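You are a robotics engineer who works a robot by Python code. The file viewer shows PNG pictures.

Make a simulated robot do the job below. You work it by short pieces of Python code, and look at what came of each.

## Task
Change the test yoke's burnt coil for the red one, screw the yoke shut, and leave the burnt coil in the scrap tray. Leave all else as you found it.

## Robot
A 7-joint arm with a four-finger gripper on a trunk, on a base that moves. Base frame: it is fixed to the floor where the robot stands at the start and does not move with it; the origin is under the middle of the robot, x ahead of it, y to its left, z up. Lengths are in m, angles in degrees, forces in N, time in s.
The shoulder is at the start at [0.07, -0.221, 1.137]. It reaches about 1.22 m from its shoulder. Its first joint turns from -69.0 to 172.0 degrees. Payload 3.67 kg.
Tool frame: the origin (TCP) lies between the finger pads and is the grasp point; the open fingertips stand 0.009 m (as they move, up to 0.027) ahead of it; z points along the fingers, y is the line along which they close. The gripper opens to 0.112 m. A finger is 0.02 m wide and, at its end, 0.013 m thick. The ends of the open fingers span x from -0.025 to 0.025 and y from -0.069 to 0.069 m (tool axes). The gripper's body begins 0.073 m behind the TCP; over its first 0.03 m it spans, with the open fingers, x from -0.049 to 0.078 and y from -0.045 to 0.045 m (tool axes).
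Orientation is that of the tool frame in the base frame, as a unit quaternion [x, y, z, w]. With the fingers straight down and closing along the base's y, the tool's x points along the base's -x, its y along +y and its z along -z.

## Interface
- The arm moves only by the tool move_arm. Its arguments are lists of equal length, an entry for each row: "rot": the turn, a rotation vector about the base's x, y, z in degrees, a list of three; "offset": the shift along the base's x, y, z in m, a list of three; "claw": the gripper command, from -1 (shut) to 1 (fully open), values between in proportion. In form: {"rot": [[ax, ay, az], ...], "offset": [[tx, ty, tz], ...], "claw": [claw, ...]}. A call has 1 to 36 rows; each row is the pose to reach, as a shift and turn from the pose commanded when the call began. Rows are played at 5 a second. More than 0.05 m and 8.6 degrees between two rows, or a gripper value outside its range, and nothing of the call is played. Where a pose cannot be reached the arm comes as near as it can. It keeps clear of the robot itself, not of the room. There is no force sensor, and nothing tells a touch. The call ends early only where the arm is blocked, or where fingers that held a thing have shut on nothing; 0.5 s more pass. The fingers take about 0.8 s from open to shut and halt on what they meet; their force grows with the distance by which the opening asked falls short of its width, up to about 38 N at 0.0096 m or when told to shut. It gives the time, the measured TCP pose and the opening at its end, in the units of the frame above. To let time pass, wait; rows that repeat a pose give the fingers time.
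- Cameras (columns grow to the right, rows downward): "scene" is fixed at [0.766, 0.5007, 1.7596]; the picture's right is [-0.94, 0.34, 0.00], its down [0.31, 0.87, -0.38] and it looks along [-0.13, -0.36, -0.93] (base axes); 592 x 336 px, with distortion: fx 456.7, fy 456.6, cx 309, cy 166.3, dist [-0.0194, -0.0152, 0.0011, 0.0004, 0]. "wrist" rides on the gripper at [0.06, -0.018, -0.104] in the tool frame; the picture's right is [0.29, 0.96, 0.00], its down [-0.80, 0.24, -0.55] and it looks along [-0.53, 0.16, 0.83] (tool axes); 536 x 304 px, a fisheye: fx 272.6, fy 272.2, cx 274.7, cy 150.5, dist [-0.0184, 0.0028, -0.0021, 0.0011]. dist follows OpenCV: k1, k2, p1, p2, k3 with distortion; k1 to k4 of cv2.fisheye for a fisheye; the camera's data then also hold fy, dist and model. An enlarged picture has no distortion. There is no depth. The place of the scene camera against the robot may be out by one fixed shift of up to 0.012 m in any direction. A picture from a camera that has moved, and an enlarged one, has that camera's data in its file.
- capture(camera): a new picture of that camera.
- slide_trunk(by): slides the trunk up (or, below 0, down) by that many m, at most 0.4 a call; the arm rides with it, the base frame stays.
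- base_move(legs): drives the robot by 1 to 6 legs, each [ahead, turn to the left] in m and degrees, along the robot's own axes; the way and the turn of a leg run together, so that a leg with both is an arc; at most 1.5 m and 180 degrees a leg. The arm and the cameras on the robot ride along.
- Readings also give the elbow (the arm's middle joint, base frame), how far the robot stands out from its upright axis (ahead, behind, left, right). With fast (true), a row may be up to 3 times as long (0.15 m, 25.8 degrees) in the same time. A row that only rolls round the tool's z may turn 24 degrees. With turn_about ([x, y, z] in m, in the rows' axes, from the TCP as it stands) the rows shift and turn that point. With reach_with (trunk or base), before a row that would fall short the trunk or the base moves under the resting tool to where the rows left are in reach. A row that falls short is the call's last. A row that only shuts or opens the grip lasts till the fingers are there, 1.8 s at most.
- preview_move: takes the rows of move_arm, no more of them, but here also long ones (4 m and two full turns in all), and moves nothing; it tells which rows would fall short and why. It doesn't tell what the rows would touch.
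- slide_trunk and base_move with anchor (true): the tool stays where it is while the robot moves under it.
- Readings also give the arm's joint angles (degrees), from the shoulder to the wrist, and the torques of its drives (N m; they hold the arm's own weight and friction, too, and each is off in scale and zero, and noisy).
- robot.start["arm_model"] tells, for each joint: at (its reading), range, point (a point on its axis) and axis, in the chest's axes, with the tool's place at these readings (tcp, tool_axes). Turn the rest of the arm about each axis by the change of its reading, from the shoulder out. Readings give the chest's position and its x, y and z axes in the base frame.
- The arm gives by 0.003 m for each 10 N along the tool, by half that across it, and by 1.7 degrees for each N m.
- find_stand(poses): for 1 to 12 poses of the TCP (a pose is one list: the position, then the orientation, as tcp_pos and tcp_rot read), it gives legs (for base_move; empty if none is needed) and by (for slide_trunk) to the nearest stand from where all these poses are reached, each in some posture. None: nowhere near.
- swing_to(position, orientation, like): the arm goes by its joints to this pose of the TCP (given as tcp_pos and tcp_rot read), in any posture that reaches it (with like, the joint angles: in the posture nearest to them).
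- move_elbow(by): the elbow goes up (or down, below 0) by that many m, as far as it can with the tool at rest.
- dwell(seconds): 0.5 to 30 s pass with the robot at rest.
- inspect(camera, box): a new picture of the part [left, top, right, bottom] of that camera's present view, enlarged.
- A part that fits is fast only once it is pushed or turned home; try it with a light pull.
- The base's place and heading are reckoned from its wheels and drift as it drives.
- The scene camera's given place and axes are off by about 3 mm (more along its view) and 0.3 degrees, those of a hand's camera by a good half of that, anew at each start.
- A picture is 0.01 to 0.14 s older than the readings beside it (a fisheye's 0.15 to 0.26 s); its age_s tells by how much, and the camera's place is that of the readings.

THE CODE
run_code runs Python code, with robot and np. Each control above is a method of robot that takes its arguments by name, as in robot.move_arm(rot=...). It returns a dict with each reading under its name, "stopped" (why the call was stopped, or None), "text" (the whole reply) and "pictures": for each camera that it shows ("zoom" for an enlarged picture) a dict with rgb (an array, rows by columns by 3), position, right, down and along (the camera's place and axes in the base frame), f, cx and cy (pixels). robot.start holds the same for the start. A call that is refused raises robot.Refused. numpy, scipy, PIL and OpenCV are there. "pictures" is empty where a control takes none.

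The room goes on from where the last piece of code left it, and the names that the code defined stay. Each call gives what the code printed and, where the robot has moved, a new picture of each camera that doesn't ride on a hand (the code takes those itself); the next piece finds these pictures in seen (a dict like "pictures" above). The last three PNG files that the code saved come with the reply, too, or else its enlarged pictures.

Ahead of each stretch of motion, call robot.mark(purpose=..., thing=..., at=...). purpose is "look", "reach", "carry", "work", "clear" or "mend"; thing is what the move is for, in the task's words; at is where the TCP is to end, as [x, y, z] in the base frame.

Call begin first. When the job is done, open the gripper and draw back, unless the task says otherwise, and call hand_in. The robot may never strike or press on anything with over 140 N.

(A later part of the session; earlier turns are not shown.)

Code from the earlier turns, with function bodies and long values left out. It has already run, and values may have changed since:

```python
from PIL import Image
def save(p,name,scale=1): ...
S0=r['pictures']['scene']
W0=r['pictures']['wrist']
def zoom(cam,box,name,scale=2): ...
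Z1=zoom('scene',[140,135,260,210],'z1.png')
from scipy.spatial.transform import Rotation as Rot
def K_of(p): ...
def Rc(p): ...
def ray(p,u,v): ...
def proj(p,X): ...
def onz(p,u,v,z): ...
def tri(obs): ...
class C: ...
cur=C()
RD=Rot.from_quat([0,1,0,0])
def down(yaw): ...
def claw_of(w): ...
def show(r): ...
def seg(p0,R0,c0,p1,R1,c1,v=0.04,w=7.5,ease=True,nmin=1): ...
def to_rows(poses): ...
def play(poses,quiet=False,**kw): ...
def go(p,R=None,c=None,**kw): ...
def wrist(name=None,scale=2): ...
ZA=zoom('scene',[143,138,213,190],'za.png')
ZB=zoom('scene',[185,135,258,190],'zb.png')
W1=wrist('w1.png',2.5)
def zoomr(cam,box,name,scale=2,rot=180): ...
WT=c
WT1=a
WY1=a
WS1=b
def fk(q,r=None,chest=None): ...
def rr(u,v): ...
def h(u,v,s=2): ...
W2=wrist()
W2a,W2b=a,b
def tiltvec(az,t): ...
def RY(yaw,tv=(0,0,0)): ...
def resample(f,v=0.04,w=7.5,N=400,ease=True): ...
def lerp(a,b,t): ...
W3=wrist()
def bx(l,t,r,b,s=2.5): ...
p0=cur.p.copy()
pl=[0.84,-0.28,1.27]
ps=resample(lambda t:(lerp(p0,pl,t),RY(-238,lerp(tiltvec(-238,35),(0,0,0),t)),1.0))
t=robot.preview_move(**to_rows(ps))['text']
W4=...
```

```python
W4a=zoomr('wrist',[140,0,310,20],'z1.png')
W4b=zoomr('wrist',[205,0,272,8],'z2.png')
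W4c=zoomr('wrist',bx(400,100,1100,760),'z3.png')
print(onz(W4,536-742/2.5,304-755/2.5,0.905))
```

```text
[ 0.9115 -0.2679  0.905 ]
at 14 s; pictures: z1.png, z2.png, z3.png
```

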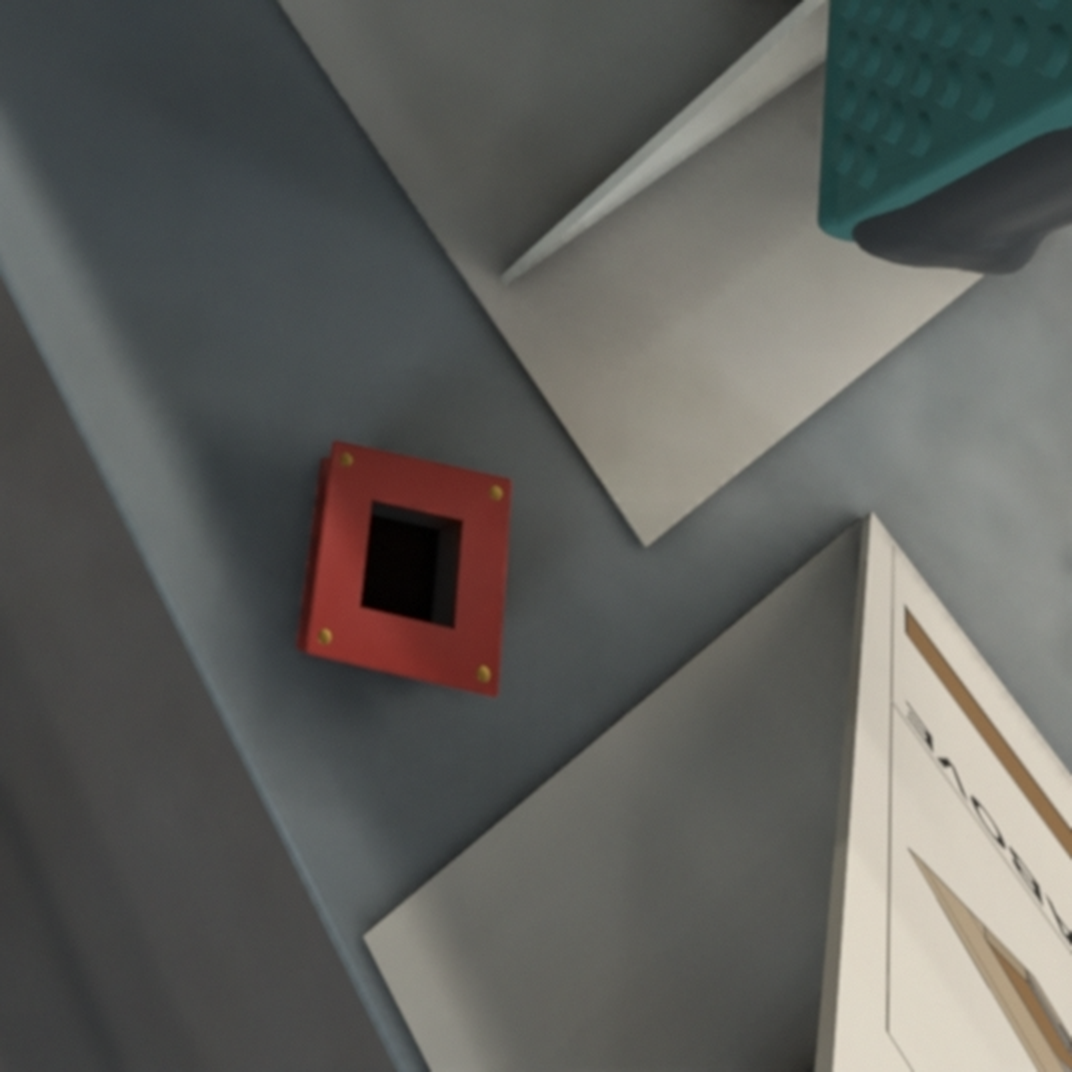

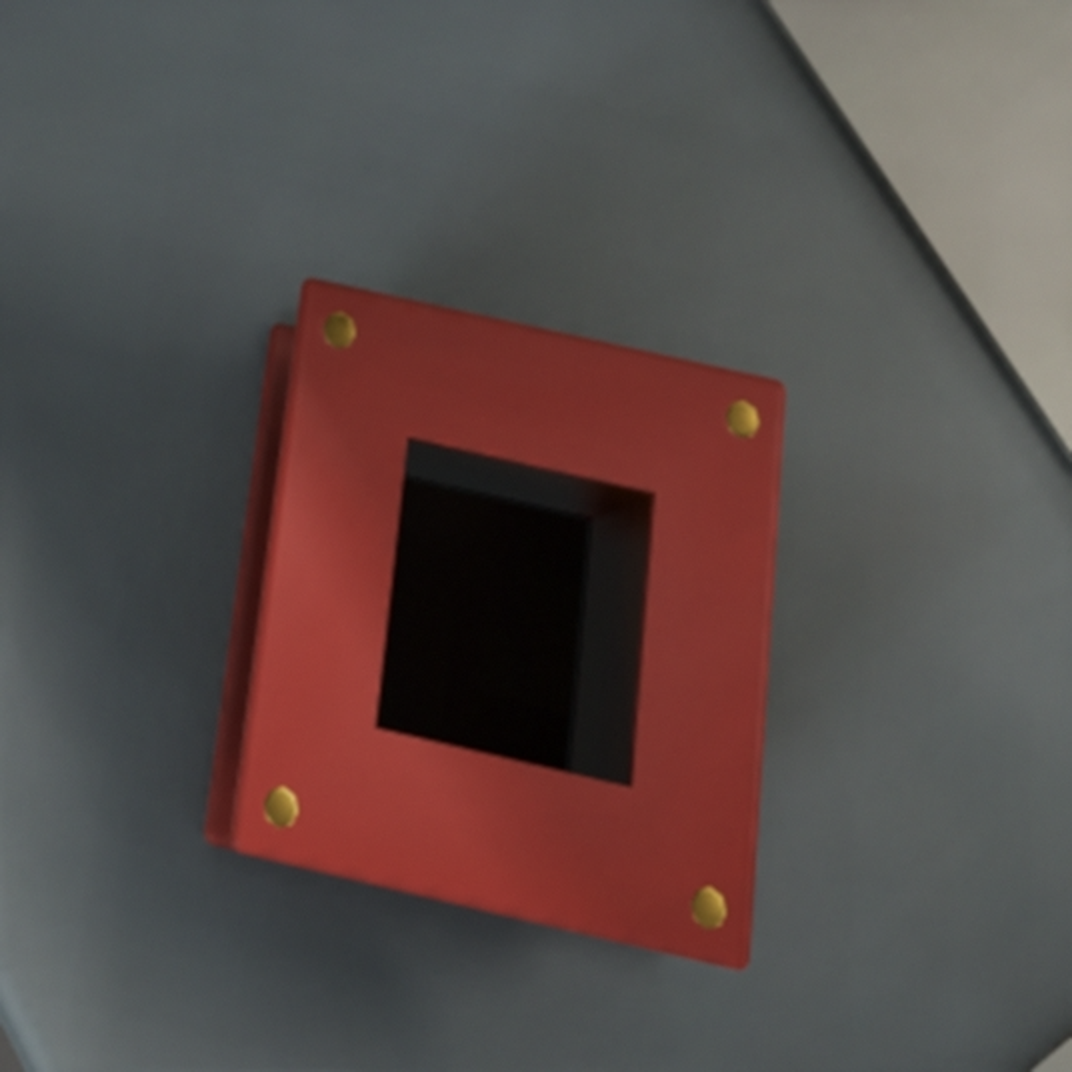

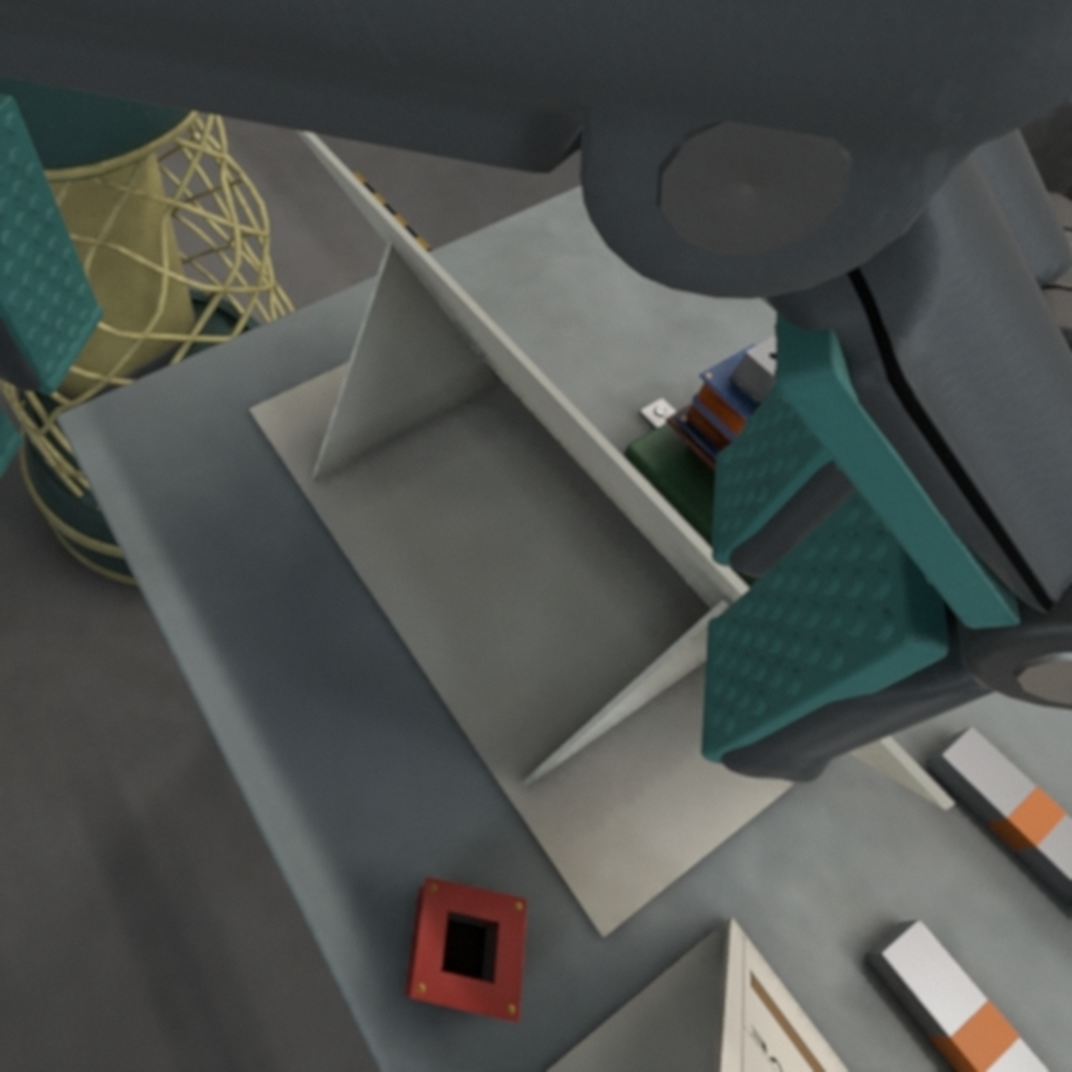

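```python
for z in (0.905,):
    riv=np.array([onz(W4b,*rr(u,v),z) for u,v in [(340,330),(743,419),(709,907),(282,806)]]); print(riv,np.linalg.norm(riv-np.roll(riv,1,0),axis=1),riv.mean(0))
    d=riv-np.roll(riv,1,0); print(np.degrees(np.arctan2(d[:,1],d[:,0])))
    cr=np.array([onz(W4b,*rr(u,v),z) for u,v in [(305,277),(787,381),(748,970),(232,850)]]); print(np.linalg.norm(cr-np.roll(cr,1,0),axis=1))
    cr=np.array([onz(W4b,*rr(u,v),z) for u,v in [(409,437),(655,493),(633,787),(376,727)]]); print(np.linalg.norm(cr-np.roll(cr,1,0),axis=1))
for n,(u,v) in dict(footY=(646,547),footP=(364,935),sheetP=(872,514),fin=(502,281),edge1=(0,275),edge2=(398,1070)).items(): print(n,onz(W4a,*rr(u,v),0.856))
for n,(u,v) in dict(footY2=(250,410),corner=(60,415),sheetBL=(952,806)).items(): print(n,onz(W4c,*rr(u,v),0.856))
print('TR',tri([(W4c,*rr(305,130)),(W2b,*rr(855,469))]))
W4d=zoomr('wrist',[40,0,360,10],'z1.png')
```

```text
[[ 0.8845 -0.2668  0.905 ]
 [ 0.9191 -0.2401  0.905 ]
 [ 0.9458 -0.2747  0.905 ]
 [ 0.9112 -0.3013  0.905 ]] [0.0436 0.0437 0.0437 0.0437] [ 0.9152 -0.2707  0.905 ]
[ 127.7394   37.7081  -52.3046 -142.3724]
[0.0526 0.0526 0.0526 0.0524]
[0.0265 0.0264 0.0264 0.0266]
footY [ 0.9639 -0.2068  0.856 ]
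footP [ 0.9707 -0.3385  0.856 ]
sheetP [ 1.0055 -0.1457  0.856 ]
fin [ 0.8812 -0.1824  0.856 ]
edge1 [ 0.7653 -0.3118  0.856 ]
edge2 [ 0.9959 -0.3508  0.856 ]
footY2 [ 0.5461 -0.1348  0.856 ]
corner [ 0.4496 -0.2526  0.856 ]
sheetBL [1.0593 0.0038 0.856 ]
TR (array([ 0.5649, -0.095 ,  1.1143]), [0.0169, 0.0169])
at 14 s; pictures: z1.png
```

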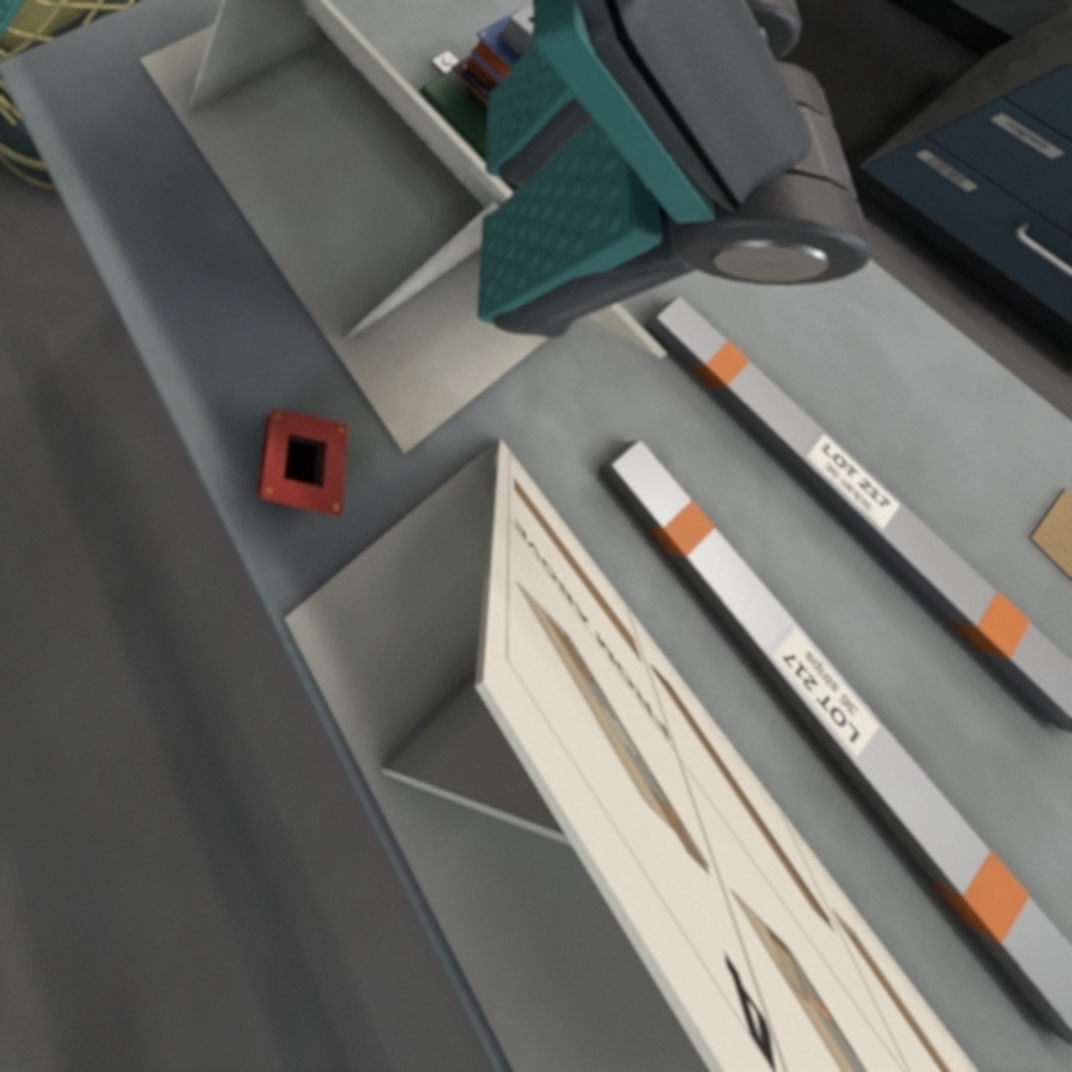

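```python
save(ZA,'z1.png',2)
cs=[(117,66),(190,73),(242,120),(253,195),(205,255),(133,280),(66,273),(14,228),(7,158),(47,96)]
P=np.array([onz(ZB,*h(u,v),1.008) for u,v in [(117,66),(185,73),(47,96),(7,158),(133,280),(205,252),(243,190)]]); c=onz(ZB,*h(122,172),1.008)
print(c,np.linalg.norm(P-c,axis=1),np.degrees(np.arctan2((P-c)[:,1],(P-c)[:,0]))%36)
```

```text
[0.8666 0.1037 1.008 ] [0.0176 0.018  0.0176 0.0175 0.0178 0.0188 0.0185] [6.7636 8.9336 7.4936 8.8718 9.5371 8.7813 7.2596]
at 14 s; pictures: z1.png
```

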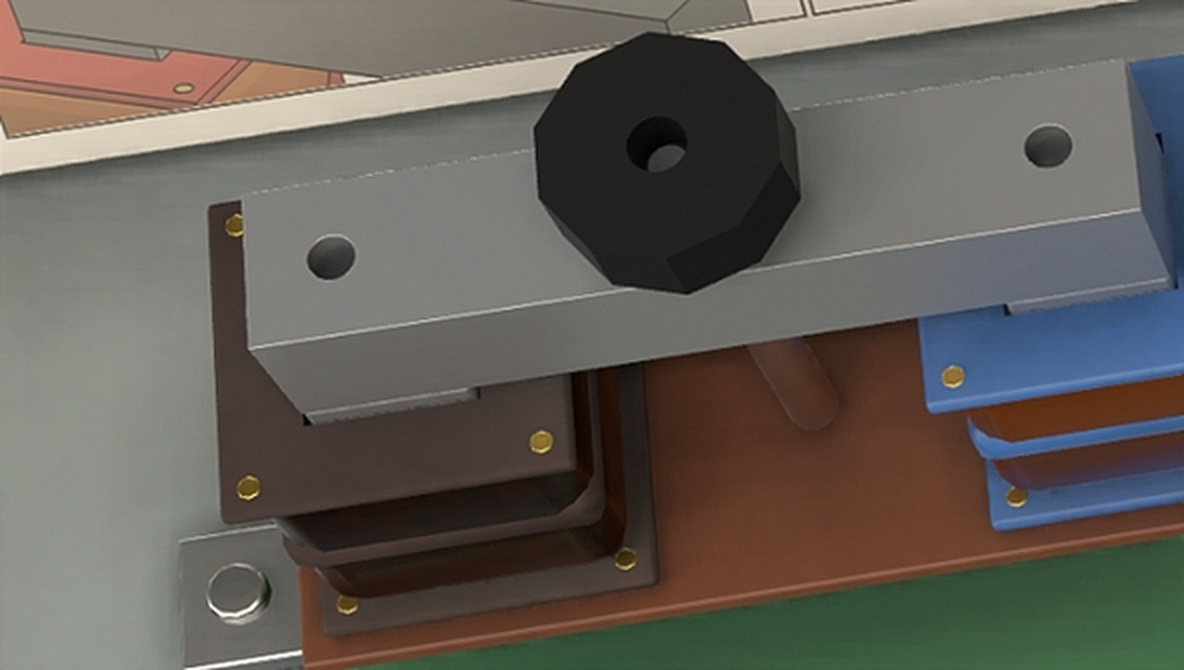

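```python
def bez(P,t):
    P=[np.array(p,float) for p in P]
    while len(P)>1: P=[a*(1-t)+b*t for a,b in zip(P[:-1],P[1:])]
    return P[0]
robot.mark(purpose='reach',thing="test yoke's nut",at=[0.867,0.086,1.012])
r=robot.slide_trunk(by=0.15,anchor=True); cur.r=r; show(r)
p0=cur.p.copy(); pl=[0.867,0.086,1.115]
ps=resample(lambda t:(bez([p0,[0.865,0.07,1.27],pl],t),RY(lerp(-238,-298.2,t)),float(lerp(1,claw_of(0.07),t))))
t=robot.preview_move(**to_rows(ps))['text']; print(t)
if t.startswith('every'):
    play(ps); cur.yaw=-298.2
    W5=wrist('w2.png',2.5)
```

```text
t 16.6 stopped None tcp [ 0.8385 -0.2824  1.2689] rv [  0.   0. 122.] open 0.1119
  q [118.9, 41.9, 68.1, 83.0, 111.2, 91.0, 95.2] tau [52.86, -11.44, 25.24, -4.69, 0.14, -0.07, 0.01] elbow [0.4388, -0.5426, 1.4705] base [-0.0018, 0.0012, 0.3] trunk [-0.735, 0.105]
every row is in reach
t 19.8 stopped None tcp [0.8645 0.0848 1.1155] rv [-0.14  0.22 61.75] open 0.069
  q [109.9, 9.0, 62.1, 71.4, 117.3, 74.8, 172.1] tau [60.86, 3.88, 21.67, -5.56, 0.04, -0.18, -0.04] elbow [0.5626, -0.2715, 1.45] base [-0.0018, 0.0012, 0.3] trunk [-0.735, 0.105]
at 20 s; pictures: scene, w2.png
```

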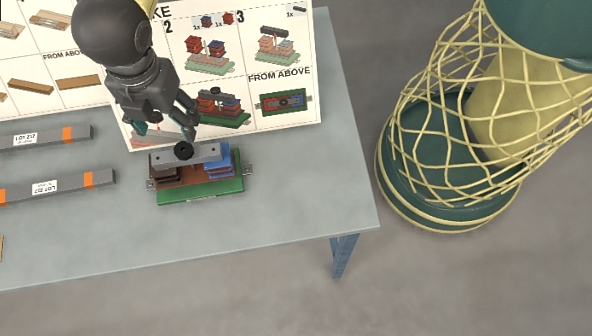

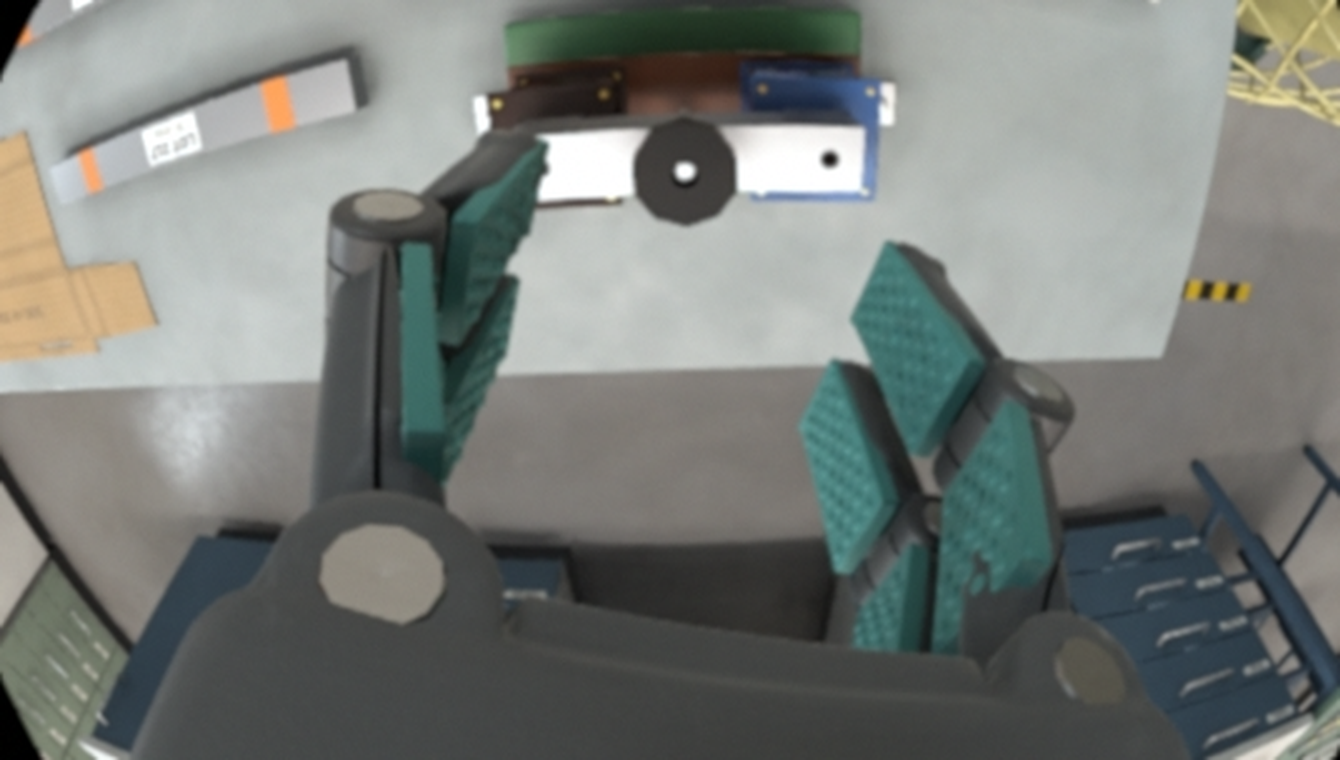

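```python
R5=cur.r
W5a=zoom('wrist',[185,0,365,110],'z1.png')
W5b=zoom('wrist',[170,40,400,200],'z2.png')
S5=zoom('scene',[120,90,240,170],'z3.png')
print(cur.r['text'])
print({k:v for k,v in W5a.items() if k!='rgb'})
```

```text
time_s: 19.8
tcp_pos: [0.8645, 0.0848, 1.1155]
tcp_rot: [-0.513, 0.858, -0.002, -0.001]
opening: 0.069
joint angles: [109.9, 9.0, 62.1, 71.4, 117.3, 74.8, 172.1]
joint torques: [60.86, 3.88, 21.67, -5.56, 0.04, -0.18, -0.04]
elbow: [0.5626, -0.2715, 1.45]
joints allow a turn about the tool's z of: [0.0, -340.0]
trunk travel left (down, up): [-0.735, 0.105]
robot x, y, heading: [-0.0018, 0.0012, 0.3]
stands out: [0.928, 0.28, 0.3, 0.367]
chest position: [0.0008, -0.0003, 1.2858]
chest axes: [[1.0, 0.0001, -0.0002], [-0.0001, 1.0, 0.0004], [0.0002, -0.0004, 1.0]]
{'position': array([0.8544, 0.0246, 1.2192]), 'right': array([-0.9797,  0.2002,  0.0015]), 'down': array([0.1679, 0.8177, 0.5505]), 'along': array([ 0.109 ,  0.5396, -0.8348]), 'f': 689.3, 'cx': 266.8, 'cy': 543.8, 'age_s': 0.221}
at 20 s; pictures: z1.png, z2.png, z3.png
```

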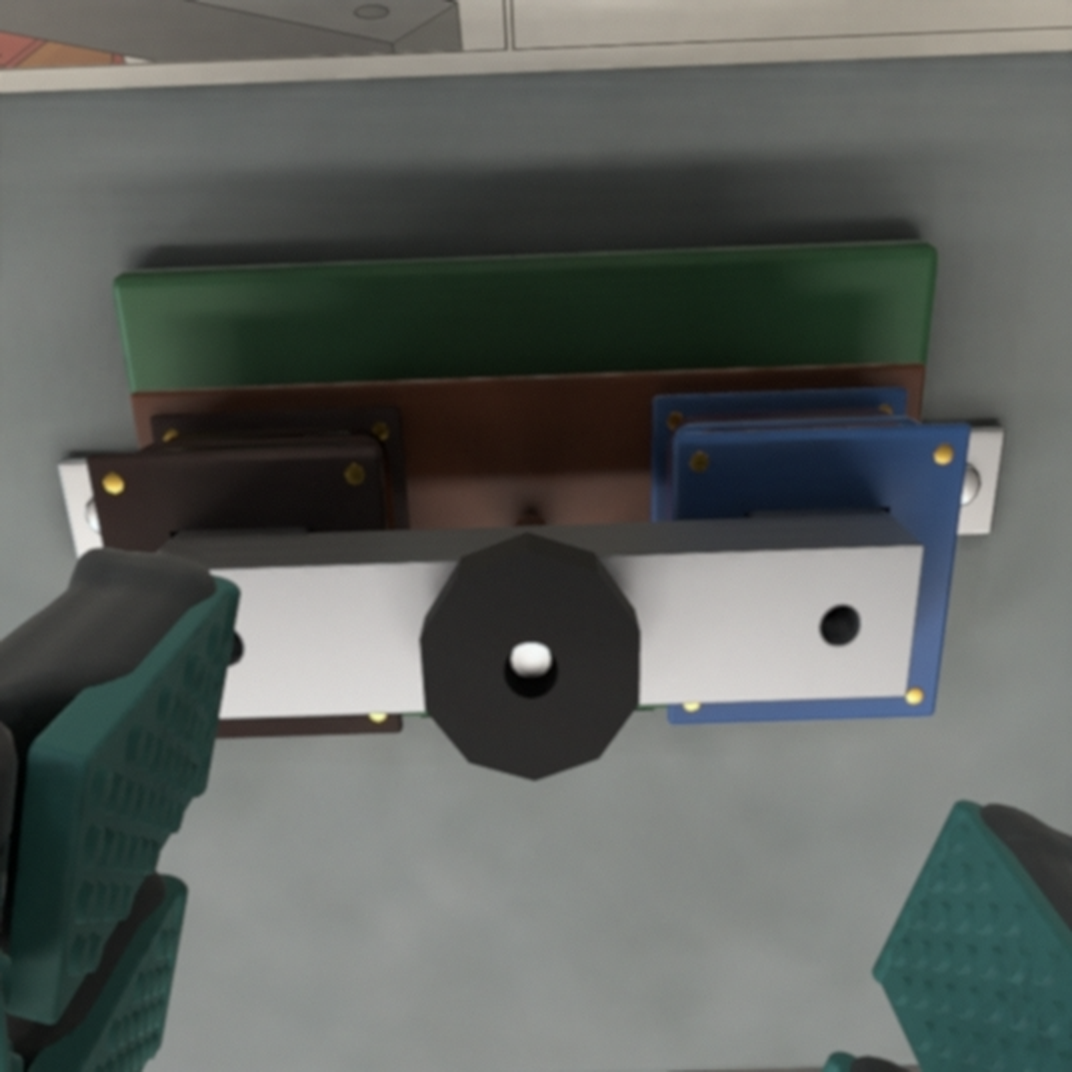

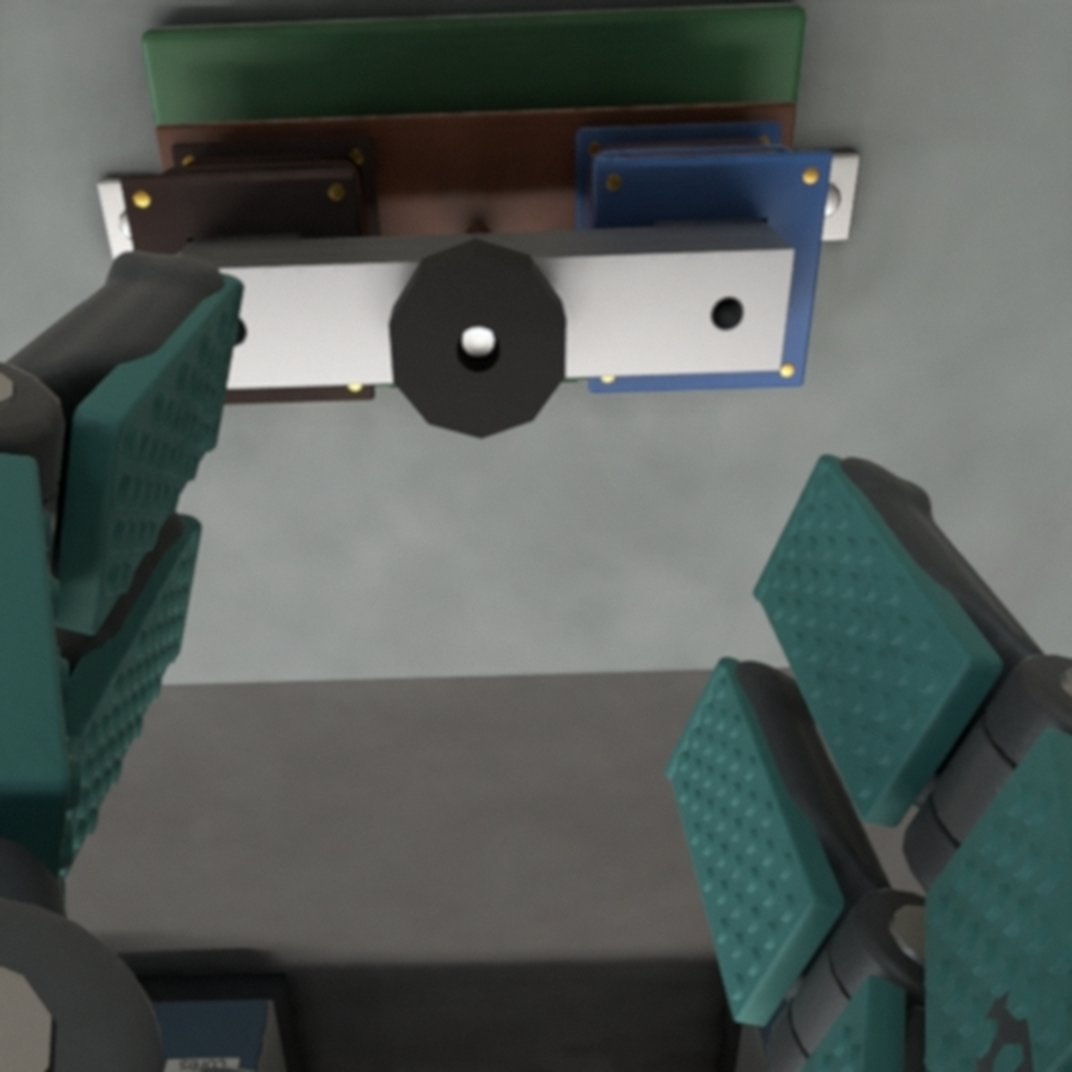

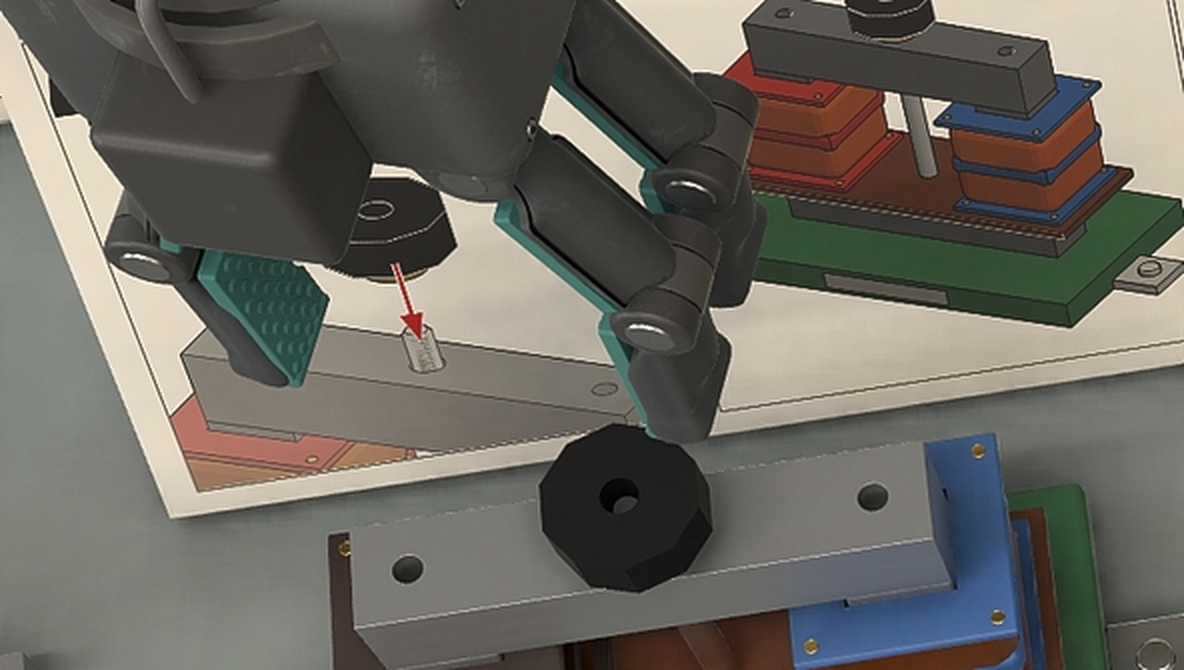

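```python
from scipy.optimize import least_squares
Rt=Rot.from_quat(R5['tcp_rot']); print(Rt.inv().apply(W5['position']-np.array(R5['tcp_pos'])), Rt.inv().as_matrix()@Rc(W5), R5['tcp_rot'])
print(Rot.from_quat(robot.start['tcp_rot']).inv().as_matrix()@Rc(W0))
views=[]
def addview(p,kind,f,d): views.append((p,kind,{k:f(*v) for k,v in d.items()}))
addview(Z1,'s',h,dict(holeB=(712,128),holeR=(216,205),nut=(441,126),bFL=(646,288),bFR=(846,256),bBR=(825,78),rFL=(158,365),rFR=(361,332),rBL=(150,183),rbotFR=(420,414),bbotFL=(691,371),bbotFR=(880,341),rbotFL=(226,446)))
addview(WY1,'w',rr,dict(holeB=(646,733),holeR=(498,384),nut=(591,467),bFL=(471,725),bFR=(531,912),bBR=(747,953),rFL=(365,398),rFR=(404,517),rbotFR=(351,665),bbotFL=(405,886)))
addview(W2a,'w',rr,dict(nut=(465,746),holeB=(581,770),holeR=(380,736),bFL=(513,853),bFR=(598,868),bBR=(668,719),bBL=(594,705),rFL=(308,817),rFR=(393,831),rBL=(415,674),bbotFR=(624,876),rbotFR=(436,843)))
addview(W5a,'w',h,dict(nut=(530.5,670),holeB=(840,625),bBR=(943,454),bBL=(699,461),bFR=(914,696),rBL=(113,483),rBR=(355,474),bbotBL=(675,421),rbotBR=(380,430)))
addview(W4c,'w',rr,dict(bBR=(709,377)))
names=['cx','cy','yaw','a','zbar','znut','ztop','zbot','s','bu','bv','ru','rv']
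x0=np.array([0.866,0.087,-10.2,0.052,0.986,1.007,0.958,0.91,0.0217,0,0,0,0])
def model(m):
    cx,cy,yaw,a,zbar,znut,ztop,zbot,s,bu,bv,ru,rv=m
    U=np.array([np.cos(np.radians(yaw)),np.sin(np.radians(yaw)),0]);V=np.array([-U[1],U[0],0])
    f=lambda u,v,z:np.array([cx,cy,z])+u*U+v*V
    P=dict(holeB=f(-a,0,zbar),holeR=f(a,0,zbar),nut=f(0,0,znut))
    for c,u0,v0 in (('b',-a+bu,bv),('r',a+ru,rv)):
        for l,z in (('',ztop),('bot',zbot)):
            for n,du,dv in (('FL',1,1),('FR',-1,1),('BL',1,-1),('BR',-1,-1)): P[c+l+n]=f(u0+du*s,v0+dv*s,z)
    return P
def adj(p,e,n=np.zeros(6)):
    q=dict(p); R=Rc(p); q['position']=p['position']+R@e[:3]+n[:3]; R2=Rot.from_rotvec(n[3:]).as_matrix()@R@Rot.from_rotvec(e[3:]).as_matrix()
    q['right'],q['down'],q['along']=R2.T; return q
def res(x):
    P=model(x[:13]); ew=x[13:19]; es=x[19:25]; out=[ew[:3]/0.0017,ew[3:]/0.003,es[:3]/0.008,es[3:]/0.005,x[9:13]/0.0005]
    for i,(p,k,d) in enumerate(views):
        n=x[25+6*i:31+6*i]; out+=[n[:3]/0.0007,n[3:]/0.002]
        q=adj(p,ew if k=='w' else es,n)
        out.append(((proj(q,[P[a] for a in d])-np.array(list(d.values())))/0.5).ravel())
    return np.concatenate(out)
def solve():
    s=least_squares(res,np.r_[x0,np.zeros(12+6*len(views))],x_scale='jac'); sd=np.sqrt(np.diag(np.linalg.inv(s.jac.T@s.jac)))
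    print('chi2',2*s.cost,len(s.fun)-len(s.x))
    for n,v,e in zip(names,s.x,sd): print(n,round(v,4),round(e,4))
    print('ew',s.x[13:19],sd[13:19]);print('es',s.x[19:25]);print(s.x[25:].reshape(-1,6)); return s.x
X=solve()
# finger tips in tool frame
for nm,(u,v),y in [('R near outer',(822,457),.0345),('R near inner',(754,594),.0345),('R far inner',(724,660),.0345),('R far outer',(666,773),.0345),('L near outer',(243,283),-.0345),('L near inner',(217,447),-.0345),('L far inner',(201,522),-.0345),('L far outer',(180,655),-.0345)]:
    o,d=ray(W5b,*h(u,v)); o=Rt.inv().apply(o-np.array(R5['tcp_pos'])); d=Rt.inv().apply(d); print(nm,o+d*(y-o[1])/d[1],[o+d*(z-o[2])/d[2] for z in (0.022,)])
```

```text
[ 0.0582 -0.0198 -0.1034] [[ 0.2874 -0.7978 -0.5301]
 [ 0.9578  0.2378  0.1614]
 [-0.0027 -0.5541  0.8324]] [-0.513, 0.858, -0.002, -0.001]
[[ 0.2889 -0.7968 -0.5307]
 [ 0.9573  0.2408  0.1596]
 [ 0.0006 -0.5542  0.8324]]
chi2 44.18784021316433 81
cx 0.8675 0.0007
cy 0.0862 0.0007
yaw -9.7657 0.1264
a 0.0522 0.0002
zbar 0.9829 0.0016
znut 1.0032 0.0016
ztop 0.955 0.0016
zbot 0.9058 0.0017
s 0.0216 0.0001
bu 0.0001 0.0001
bv 0.0002 0.0001
ru 0.0001 0.0002
rv 0.0001 0.0001
ew [-0.0005 -0.001  -0.0015 -0.      0.0026 -0.0009] [0.0007 0.0012 0.001  0.0014 0.0017 0.0016]
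es [-0.0058 -0.0056 -0.0034  0.0069  0.0029  0.0003]
[[ 0.     -0.      0.     -0.0009  0.0008 -0.0002]
 [ 0.     -0.0001 -0.0006  0.0006  0.0046 -0.0001]
 [ 0.0001  0.0002  0.0003 -0.0018  0.      0.0023]
 [ 0.0001 -0.0001  0.0001  0.0012 -0.001  -0.0019]
 [-0.0002  0.0001  0.0002  0.0009  0.0008  0.0005]]
R near outer [0.0211 0.0345 0.0231] [array([0.0215, 0.034 , 0.022 ])]
R near inner [0.0015 0.0345 0.0231] [array([0.002, 0.034, 0.022])]
R far inner [-0.0085  0.0345  0.0222] [array([-0.0083,  0.0344,  0.022 ])]
R far outer [-0.0289  0.0345  0.0228] [array([-0.0284,  0.0342,  0.022 ])]
L near outer [ 0.0242 -0.0345  0.0131] [array([ 0.0216, -0.0356,  0.022 ])]
L near inner [ 0.005  -0.0345  0.0155] [array([ 0.002 , -0.0353,  0.022 ])]
L far inner [-0.0035 -0.0345  0.0131] [array([-0.0082, -0.0356,  0.022 ])]
L far outer [-0.0237 -0.0345  0.0153] [array([-0.0283, -0.0353,  0.022 ])]
at 20 s; pictures: none, as the robot has not moved
```

```python
CT=np.array([0.06,-0.018,-0.104]); al=np.array([-0.5308,0.15925,0.8324]); al/=np.linalg.norm(al); rt=np.array([0.018,0.06,0]); rt/=np.linalg.norm(rt); CR=np.array([rt,np.cross(al,rt),al]).T
def tool_of(p):
    R=Rot.from_matrix(Rc(p)@CR.T); return p['position']-R.apply(CT),R
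def intool(p):
    q=dict(p); q['position']=CT.copy(); q['right'],q['down'],q['along']=CR.T; return q
def eul(R): return (R*RD.inv()).as_euler('zyx',degrees=True)[::-1].round(2)
for w in (W0,W1,W2,W3,W4,W5): p,R=tool_of(w); print(p,(R*RD.inv()).as_euler('xyz',degrees=True))
tips=[((822,457),.025,1),((754,594),.005,1),((724,660),-.005,1),((666,773),-.025,1),((243,283),.025,-1),((217,447),.005,-1),((201,522),-.005,-1),((180,655),-.025,-1)]
def res(x):
    P=model(x[:13]); ew=x[13:19]; es=x[19:25]; out=[ew[:3]/0.0017,ew[3:]/0.003,es[:3]/0.008,es[3:]/0.005,x[9:13]/0.0005]
    for i,(p,k,d) in enumerate(views):
        n=x[25+6*i:31+6*i]; out+=[n[:3]/0.0004,n[3:]/0.0012]
        q=adj(p,ew if k=='w' else es,n)
        out.append(((proj(q,[P[a] for a in d])-np.array(list(d.values())))/0.5).ravel())
    e=x[-6:]
    q=adj(intool(W5b),ew)
    out.append(((proj(q,[[a,s*(0.0345+e[0]),0.022+e[1]] for _,a,s in tips])-np.array([h(*t[0]) for t in tips]))/1.5).ravel()); out.append(e/np.array([0.0005,0.003,1,1,1,1]))
    return np.concatenate(out)
def solve():
    s=least_squares(res,np.r_[x0,np.zeros(18+6*len(views))],x_scale='jac'); sd=np.sqrt(np.diag(np.linalg.inv(s.jac.T@s.jac)))
    print('chi2',2*s.cost,len(s.fun)-len(s.x))
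    print([(n,round(float(v),4),round(float(e),4)) for n,v,e in zip(names,s.x,sd)])
    print('ew',s.x[13:19],sd[13:19]);print('es',s.x[19:25]);print(s.x[25:].reshape(-1,6)); return s.x
X=solve()
print(robot.preview_move(**to_rows(seg(cur.p,cur.R,cur.c,[X[0],X[1],1.014],cur.R,cur.c)))['text'])
```

```text
[0.418  0.3393 1.1699] [-0.0335 -0.011   0.0956]
[0.677  0.3217 1.2217] [  0.027  -38.115  -19.9181]
[0.6218 0.0493 1.4212] [  -0.1508  -29.7818 -109.9883]
[0.7814 0.2205 1.3197] [  0.18   -35.0628 122.1896]
[ 0.8389 -0.2824  1.2696] [  0.0289  -0.1211 122.0907]
[0.8667 0.0856 1.1149] [ 0.0092  0.2647 61.7522]
chi2 62.27431951919646 97
[('cx', 0.8677, 0.0004), ('cy', 0.086, 0.0004), ('yaw', -9.8283, 0.1025), ('a', 0.0522, 0.0001), ('zbar', 0.9831, 0.001), ('znut', 1.0035, 0.001), ('ztop', 0.9552, 0.001), ('zbot', 0.906, 0.0011), ('s', 0.0216, 0.0001), ('bu', 0.0001, 0.0001), ('bv', 0.0002, 0.0001), ('ru', 0.0001, 0.0002), ('rv', 0.0002, 0.0001)]
ew [-0.0007 -0.0009 -0.0017  0.0001  0.0027  0.0002] [0.0002 0.0007 0.0008 0.0011 0.0012 0.0011]
es [-0.0059 -0.0057 -0.0041  0.0074  0.0032  0.001 ]
[[ 0.     -0.      0.     -0.0004  0.0003 -0.0001]
 [-0.0001 -0.     -0.0005  0.0006  0.0033 -0.0002]
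 [ 0.     -0.      0.0002 -0.0013 -0.0001  0.0013]
 [ 0.0002  0.      0.0002  0.0008 -0.0009 -0.0012]
 [-0.0002  0.0001  0.0001  0.0008  0.0008  0.0006]
 [ 0.0003 -0.0015  0.      0.      0.      0.    ]]
every row is in reach
at 20 s; pictures: scene
```

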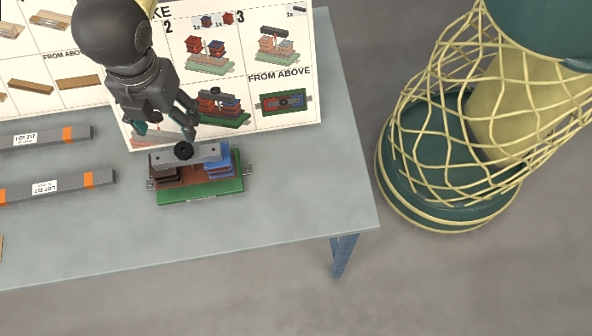

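```python
EW=X[13:19].copy(); ES=X[19:25].copy()
go([0.8678,0.0861,1.014],cur.R,claw_of(0.052),v=0.03)
W6a=zoom('wrist',[150,40,400,230],'z1.png')
W6b=zoom('wrist',[220,85,330,195],'z2.png')
S6=zoom('scene',[130,105,250,185],'z3.png')
def tp(w):
    p,R=tool_of(w); print('tool',p,(R*RD.inv()).as_euler('xyz',degrees=True).round(2),'cmd',cur.p,'diff mm',((p-cur.p)*1000).round(1)); return p,R
tp(W6a)
```

```text
t 21.4 stopped None tcp [0.8653 0.0868 1.0136] rv [ 0.3  -0.18 61.75] open 0.0535
  q [105.0, 7.8, 57.7, 71.6, 115.6, 67.5, 172.6] tau [61.44, 4.03, 19.59, -4.5, -0.07, -0.26, 0.16] elbow [0.5766, -0.2595, 1.4027] base [-0.0018, 0.0012, 0.3] trunk [-0.735, 0.105]
tool [0.8658 0.086  1.0128] [ 0.13 -0.21 61.76] cmd [0.8678 0.0861 1.014 ] diff mm [-2.  -0.1 -1.2]
at 21 s; pictures: scene, z1.png, z2.png, z3.png
```

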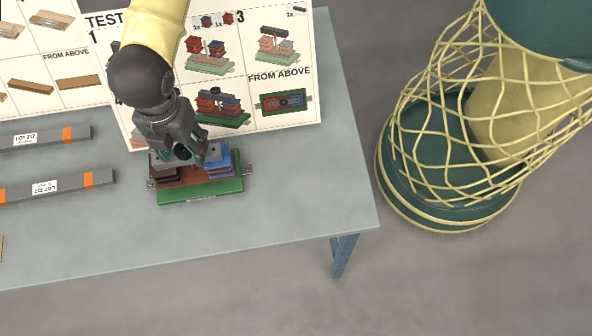

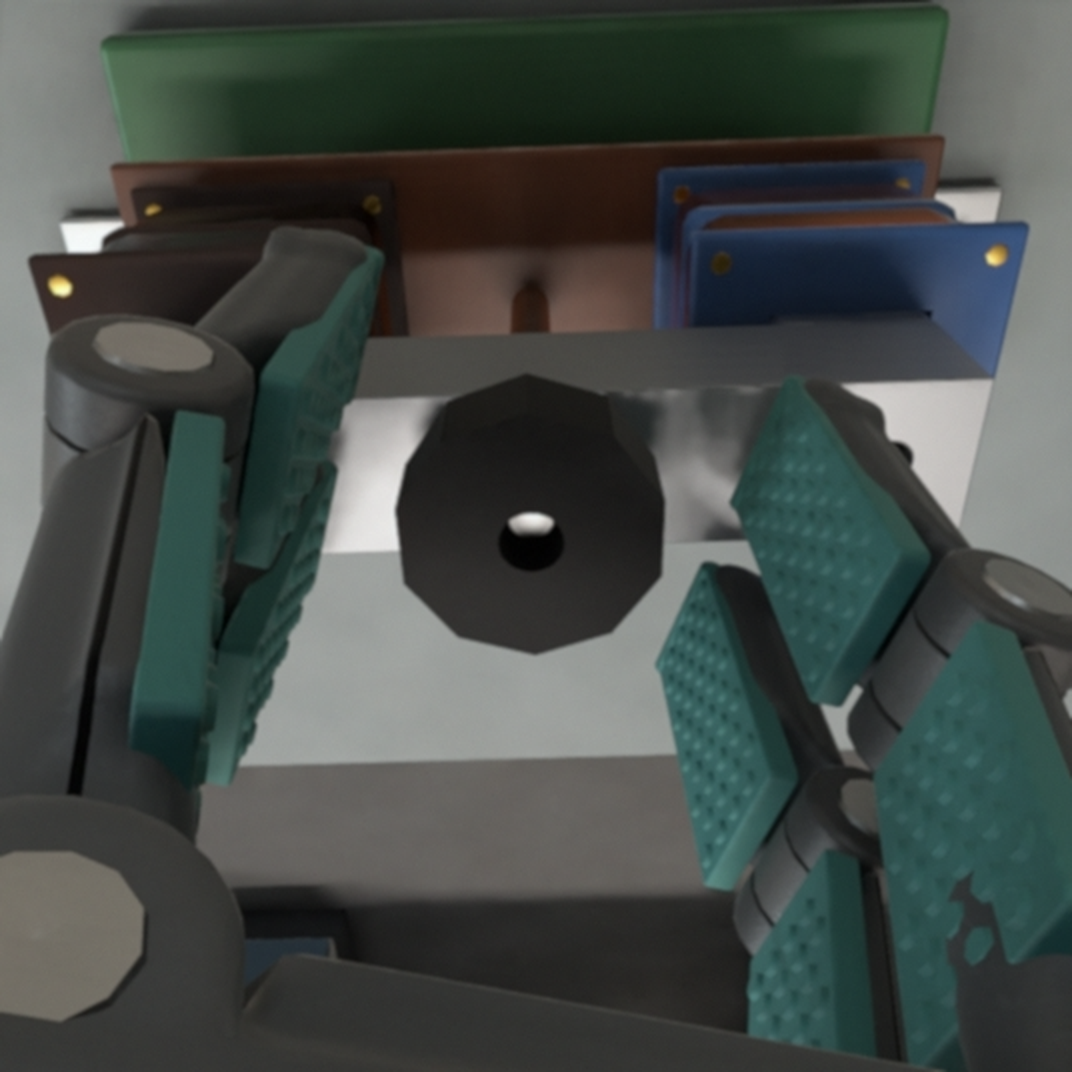

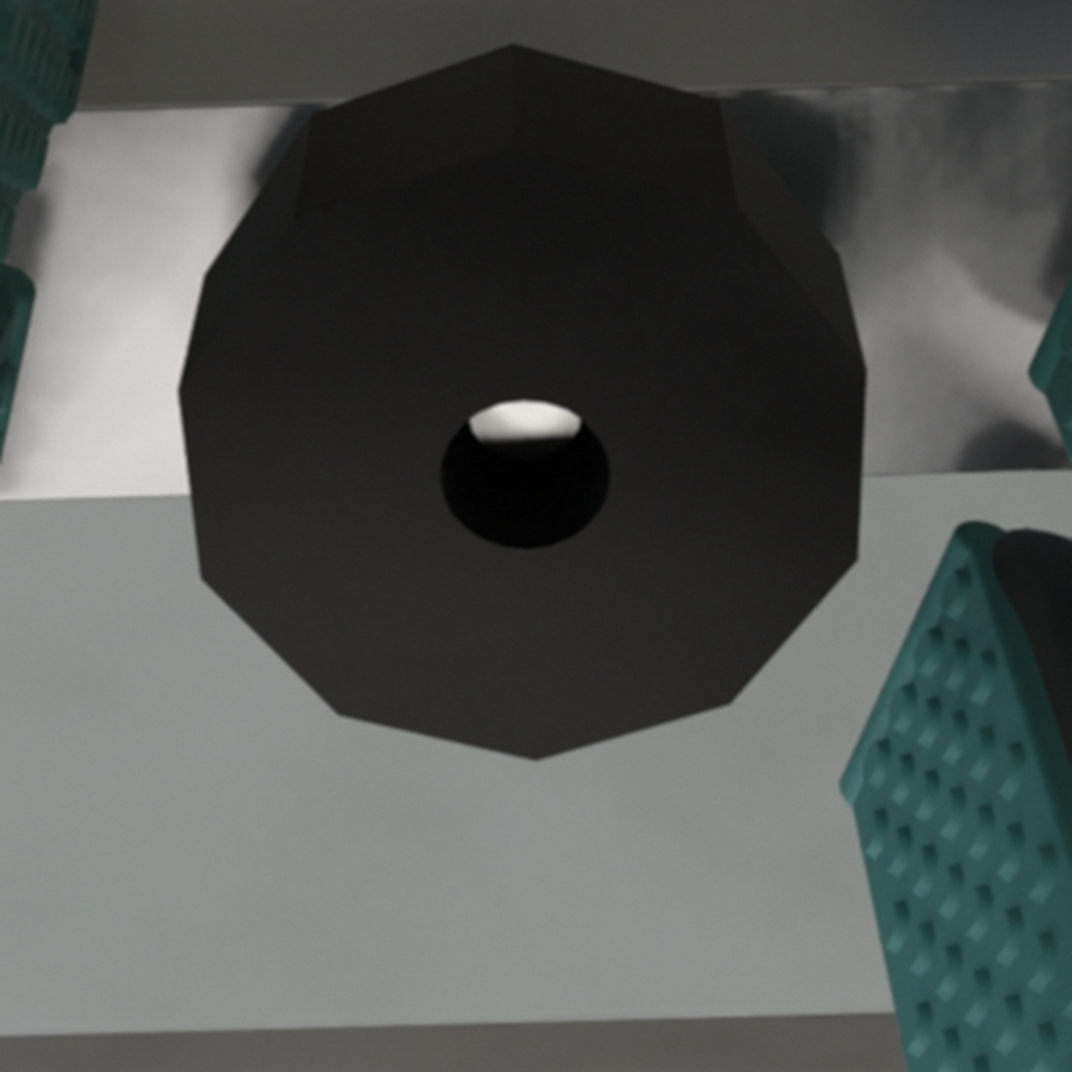

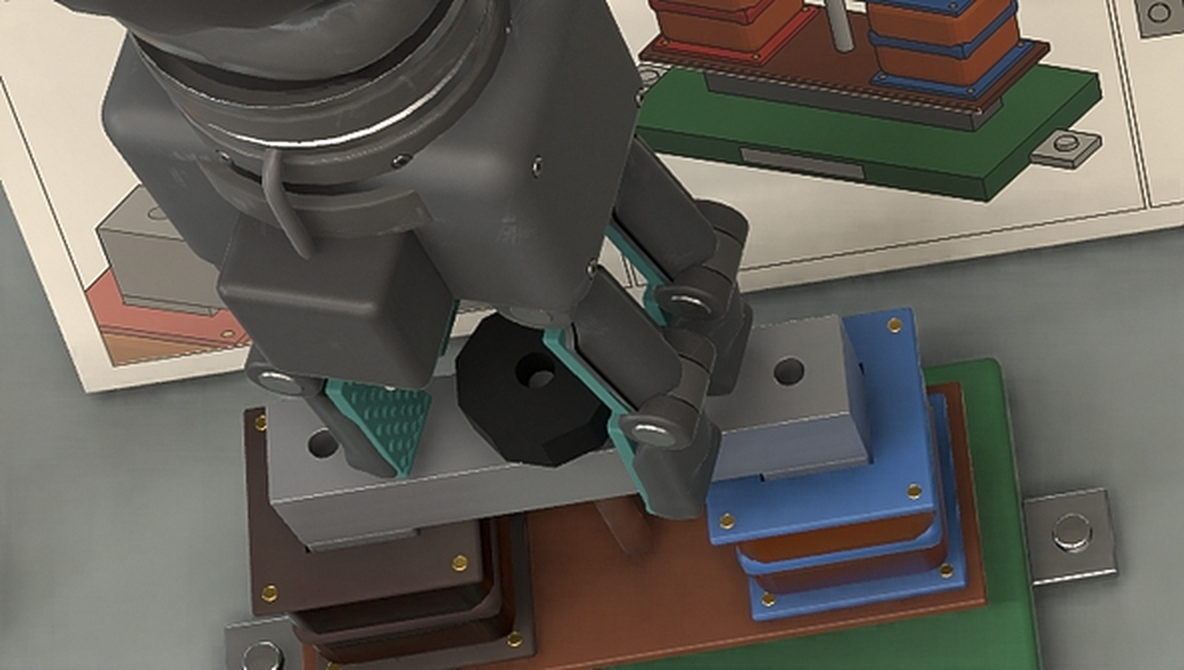

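```python
d6=dict(nut=(531.5,542),bBR=(996,255),bBL=(721,263),rBL=(60,286),bbotBL=(682,194),rbotBR=(372,205))
addview(W6a,'w',h,d6)
X=solve(); EW=X[13:19].copy(); ES=X[19:25].copy(); P=model(X[:13])
def tray(p,u,v):  # ray in true tool frame
    return ray(adj(intool(p),EW),u,v)
def tz(p,u,v,z):
    o,d=tray(p,u,v); return o+d*(z-o[2])/d[2]
cs=[(179,390),(201,579),(339,714),(536,760),(730,703),(858,559),(866,371),(740,207),(296,220)]
for z in (0.0095,0.0105,0.0115):
    Q=np.array([tz(W6b,*h(*c),z) for c in cs]); A=np.c_[2*Q[:,:2],np.ones(len(Q))]; s=np.linalg.lstsq(A,(Q[:,:2]**2).sum(1),rcond=None)[0]; R_=np.sqrt(s[2]+s[0]**2+s[1]**2)
    print(z,s[:2],R_,(np.degrees(np.arctan2(Q[:,1]-s[1],Q[:,0]-s[0]))%36).mean(), np.linalg.norm(tz(W6b,*h(441,475),z)-tz(W6b,*h(610,473),z)))
```

```text
chi2 73.77739500549487 109
[('cx', 0.8673, 0.0003), ('cy', 0.0865, 0.0004), ('yaw', -9.7673, 0.0965), ('a', 0.0522, 0.0001), ('zbar', 0.9838, 0.001), ('znut', 1.0041, 0.001), ('ztop', 0.9559, 0.001), ('zbot', 0.9068, 0.001), ('s', 0.0216, 0.0), ('bu', 0.0001, 0.0001), ('bv', 0.0002, 0.0001), ('ru', 0.0001, 0.0002), ('rv', 0.0002, 0.0001)]
ew [-0.0009 -0.0009 -0.0021 -0.0008  0.0034  0.0001] [0.0002 0.0007 0.0008 0.0011 0.0012 0.0011]
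es [-0.0053 -0.0061 -0.0037  0.0073  0.0028 -0.    ]
[[ 0.     -0.      0.     -0.0003  0.0003 -0.0001]
 [-0.0001 -0.0001 -0.0005  0.0004  0.0037 -0.0002]
 [-0.     -0.      0.0001 -0.001   0.0002  0.0014]
 [-0.0001  0.0003  0.0003  0.0012 -0.0007 -0.0006]
 [-0.0002  0.0001  0.0002  0.0011  0.0007  0.0004]
 [ 0.0003 -0.0004 -0.0001  0.0001  0.0001 -0.0012]
 [ 0.0003 -0.0017  0.      0.      0.      0.    ]]
0.0095 [-0.0019 -0.0003] 0.018173129319493407 17.456832006052803 0.008703392318939854
0.0105 [-0.0025 -0.0001] 0.018331576317607304 17.4568320060528 0.008779275033584073
0.0115 [-0.003   0.0001] 0.018490023315721194 17.4568320060528 0.008855157748228286
at 21 s; pictures: none, as the robot has not moved
```

```python
def turn(dyaw,dz=0,step=20,c=None,dxy=(0,0)):
    p0=cur.p.copy(); y0=cur.yaw; c0=cur.c; c1=c0 if c is None else c
    n=int(np.ceil(abs(dyaw)/step))+2; w=np.ones(n); w[0]=w[-1]=0.33; w[1]=w[-2]=0.7; s=np.cumsum(w)/w.sum()
    ps=[(p0+np.array([dxy[0],dxy[1],dz])*t,RY(y0+dyaw*t),c1) for t in s]
    r=play(ps)
    if not r['stopped']: cur.yaw=y0+dyaw
    return r
robot.mark(purpose='work',thing="test yoke's nut (unscrew)",at=[0.868,0.0866,1.017])
play([(np.array([0.868,0.0866,1.015]),cur.R,claw_of(0.04)),(np.array([0.868,0.0866,1.015]),cur.R,-1)])
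W7b=zoom('wrist',[220,85,330,195],'z1.png'); W7a=robot.inspect(camera='wrist',box=[150,40,400,230])['pictures']['zoom']; tp(W7b)
try:
    turn(324,0.0025)
except robot.Refused as e: print(e)
W8b=zoom('wrist',[220,85,330,195],'z2.png'); W8a=zoom('wrist',[150,0,400,230],'z3.png'); tp(W8b)
```

```text
t 22.0 stopped None tcp [0.8665 0.0871 1.0133] rv [-0.02 -0.26 61.69] open 0.0338
  q [105.1, 7.7, 57.7, 71.6, 115.5, 67.4, 172.7] tau [61.57, 1.81, 20.5, -3.74, 0.99, 0.42, 0.08] elbow [0.5766, -0.2595, 1.4027] base [-0.0018, 0.0012, 0.3] trunk [-0.735, 0.105]
tool [0.8681 0.0871 1.0144] [ 0.02 -0.27 61.59] cmd [0.868  0.0866 1.015 ] diff mm [ 0.1  0.5 -0.6]
t 26.2 stopped None tcp [0.866  0.0865 1.0155] rv [-0.16 -0.2  25.88] open 0.0338
  q [93.3, 12.3, 78.3, 71.5, 96.5, 80.6, -147.5] tau [67.03, 2.13, 28.02, -2.64, -0.39, -0.35, 0.12] elbow [0.5854, -0.2984, 1.3102] base [-0.0018, 0.0012, 0.3] trunk [-0.735, 0.105]
tool [0.8663 0.0872 1.0129] [-0.03  0.02 25.82] cmd [0.868  0.0866 1.0175] diff mm [-1.7  0.6 -4.6]
at 26 s; pictures: scene, z1.png, z2.png, z3.png
```

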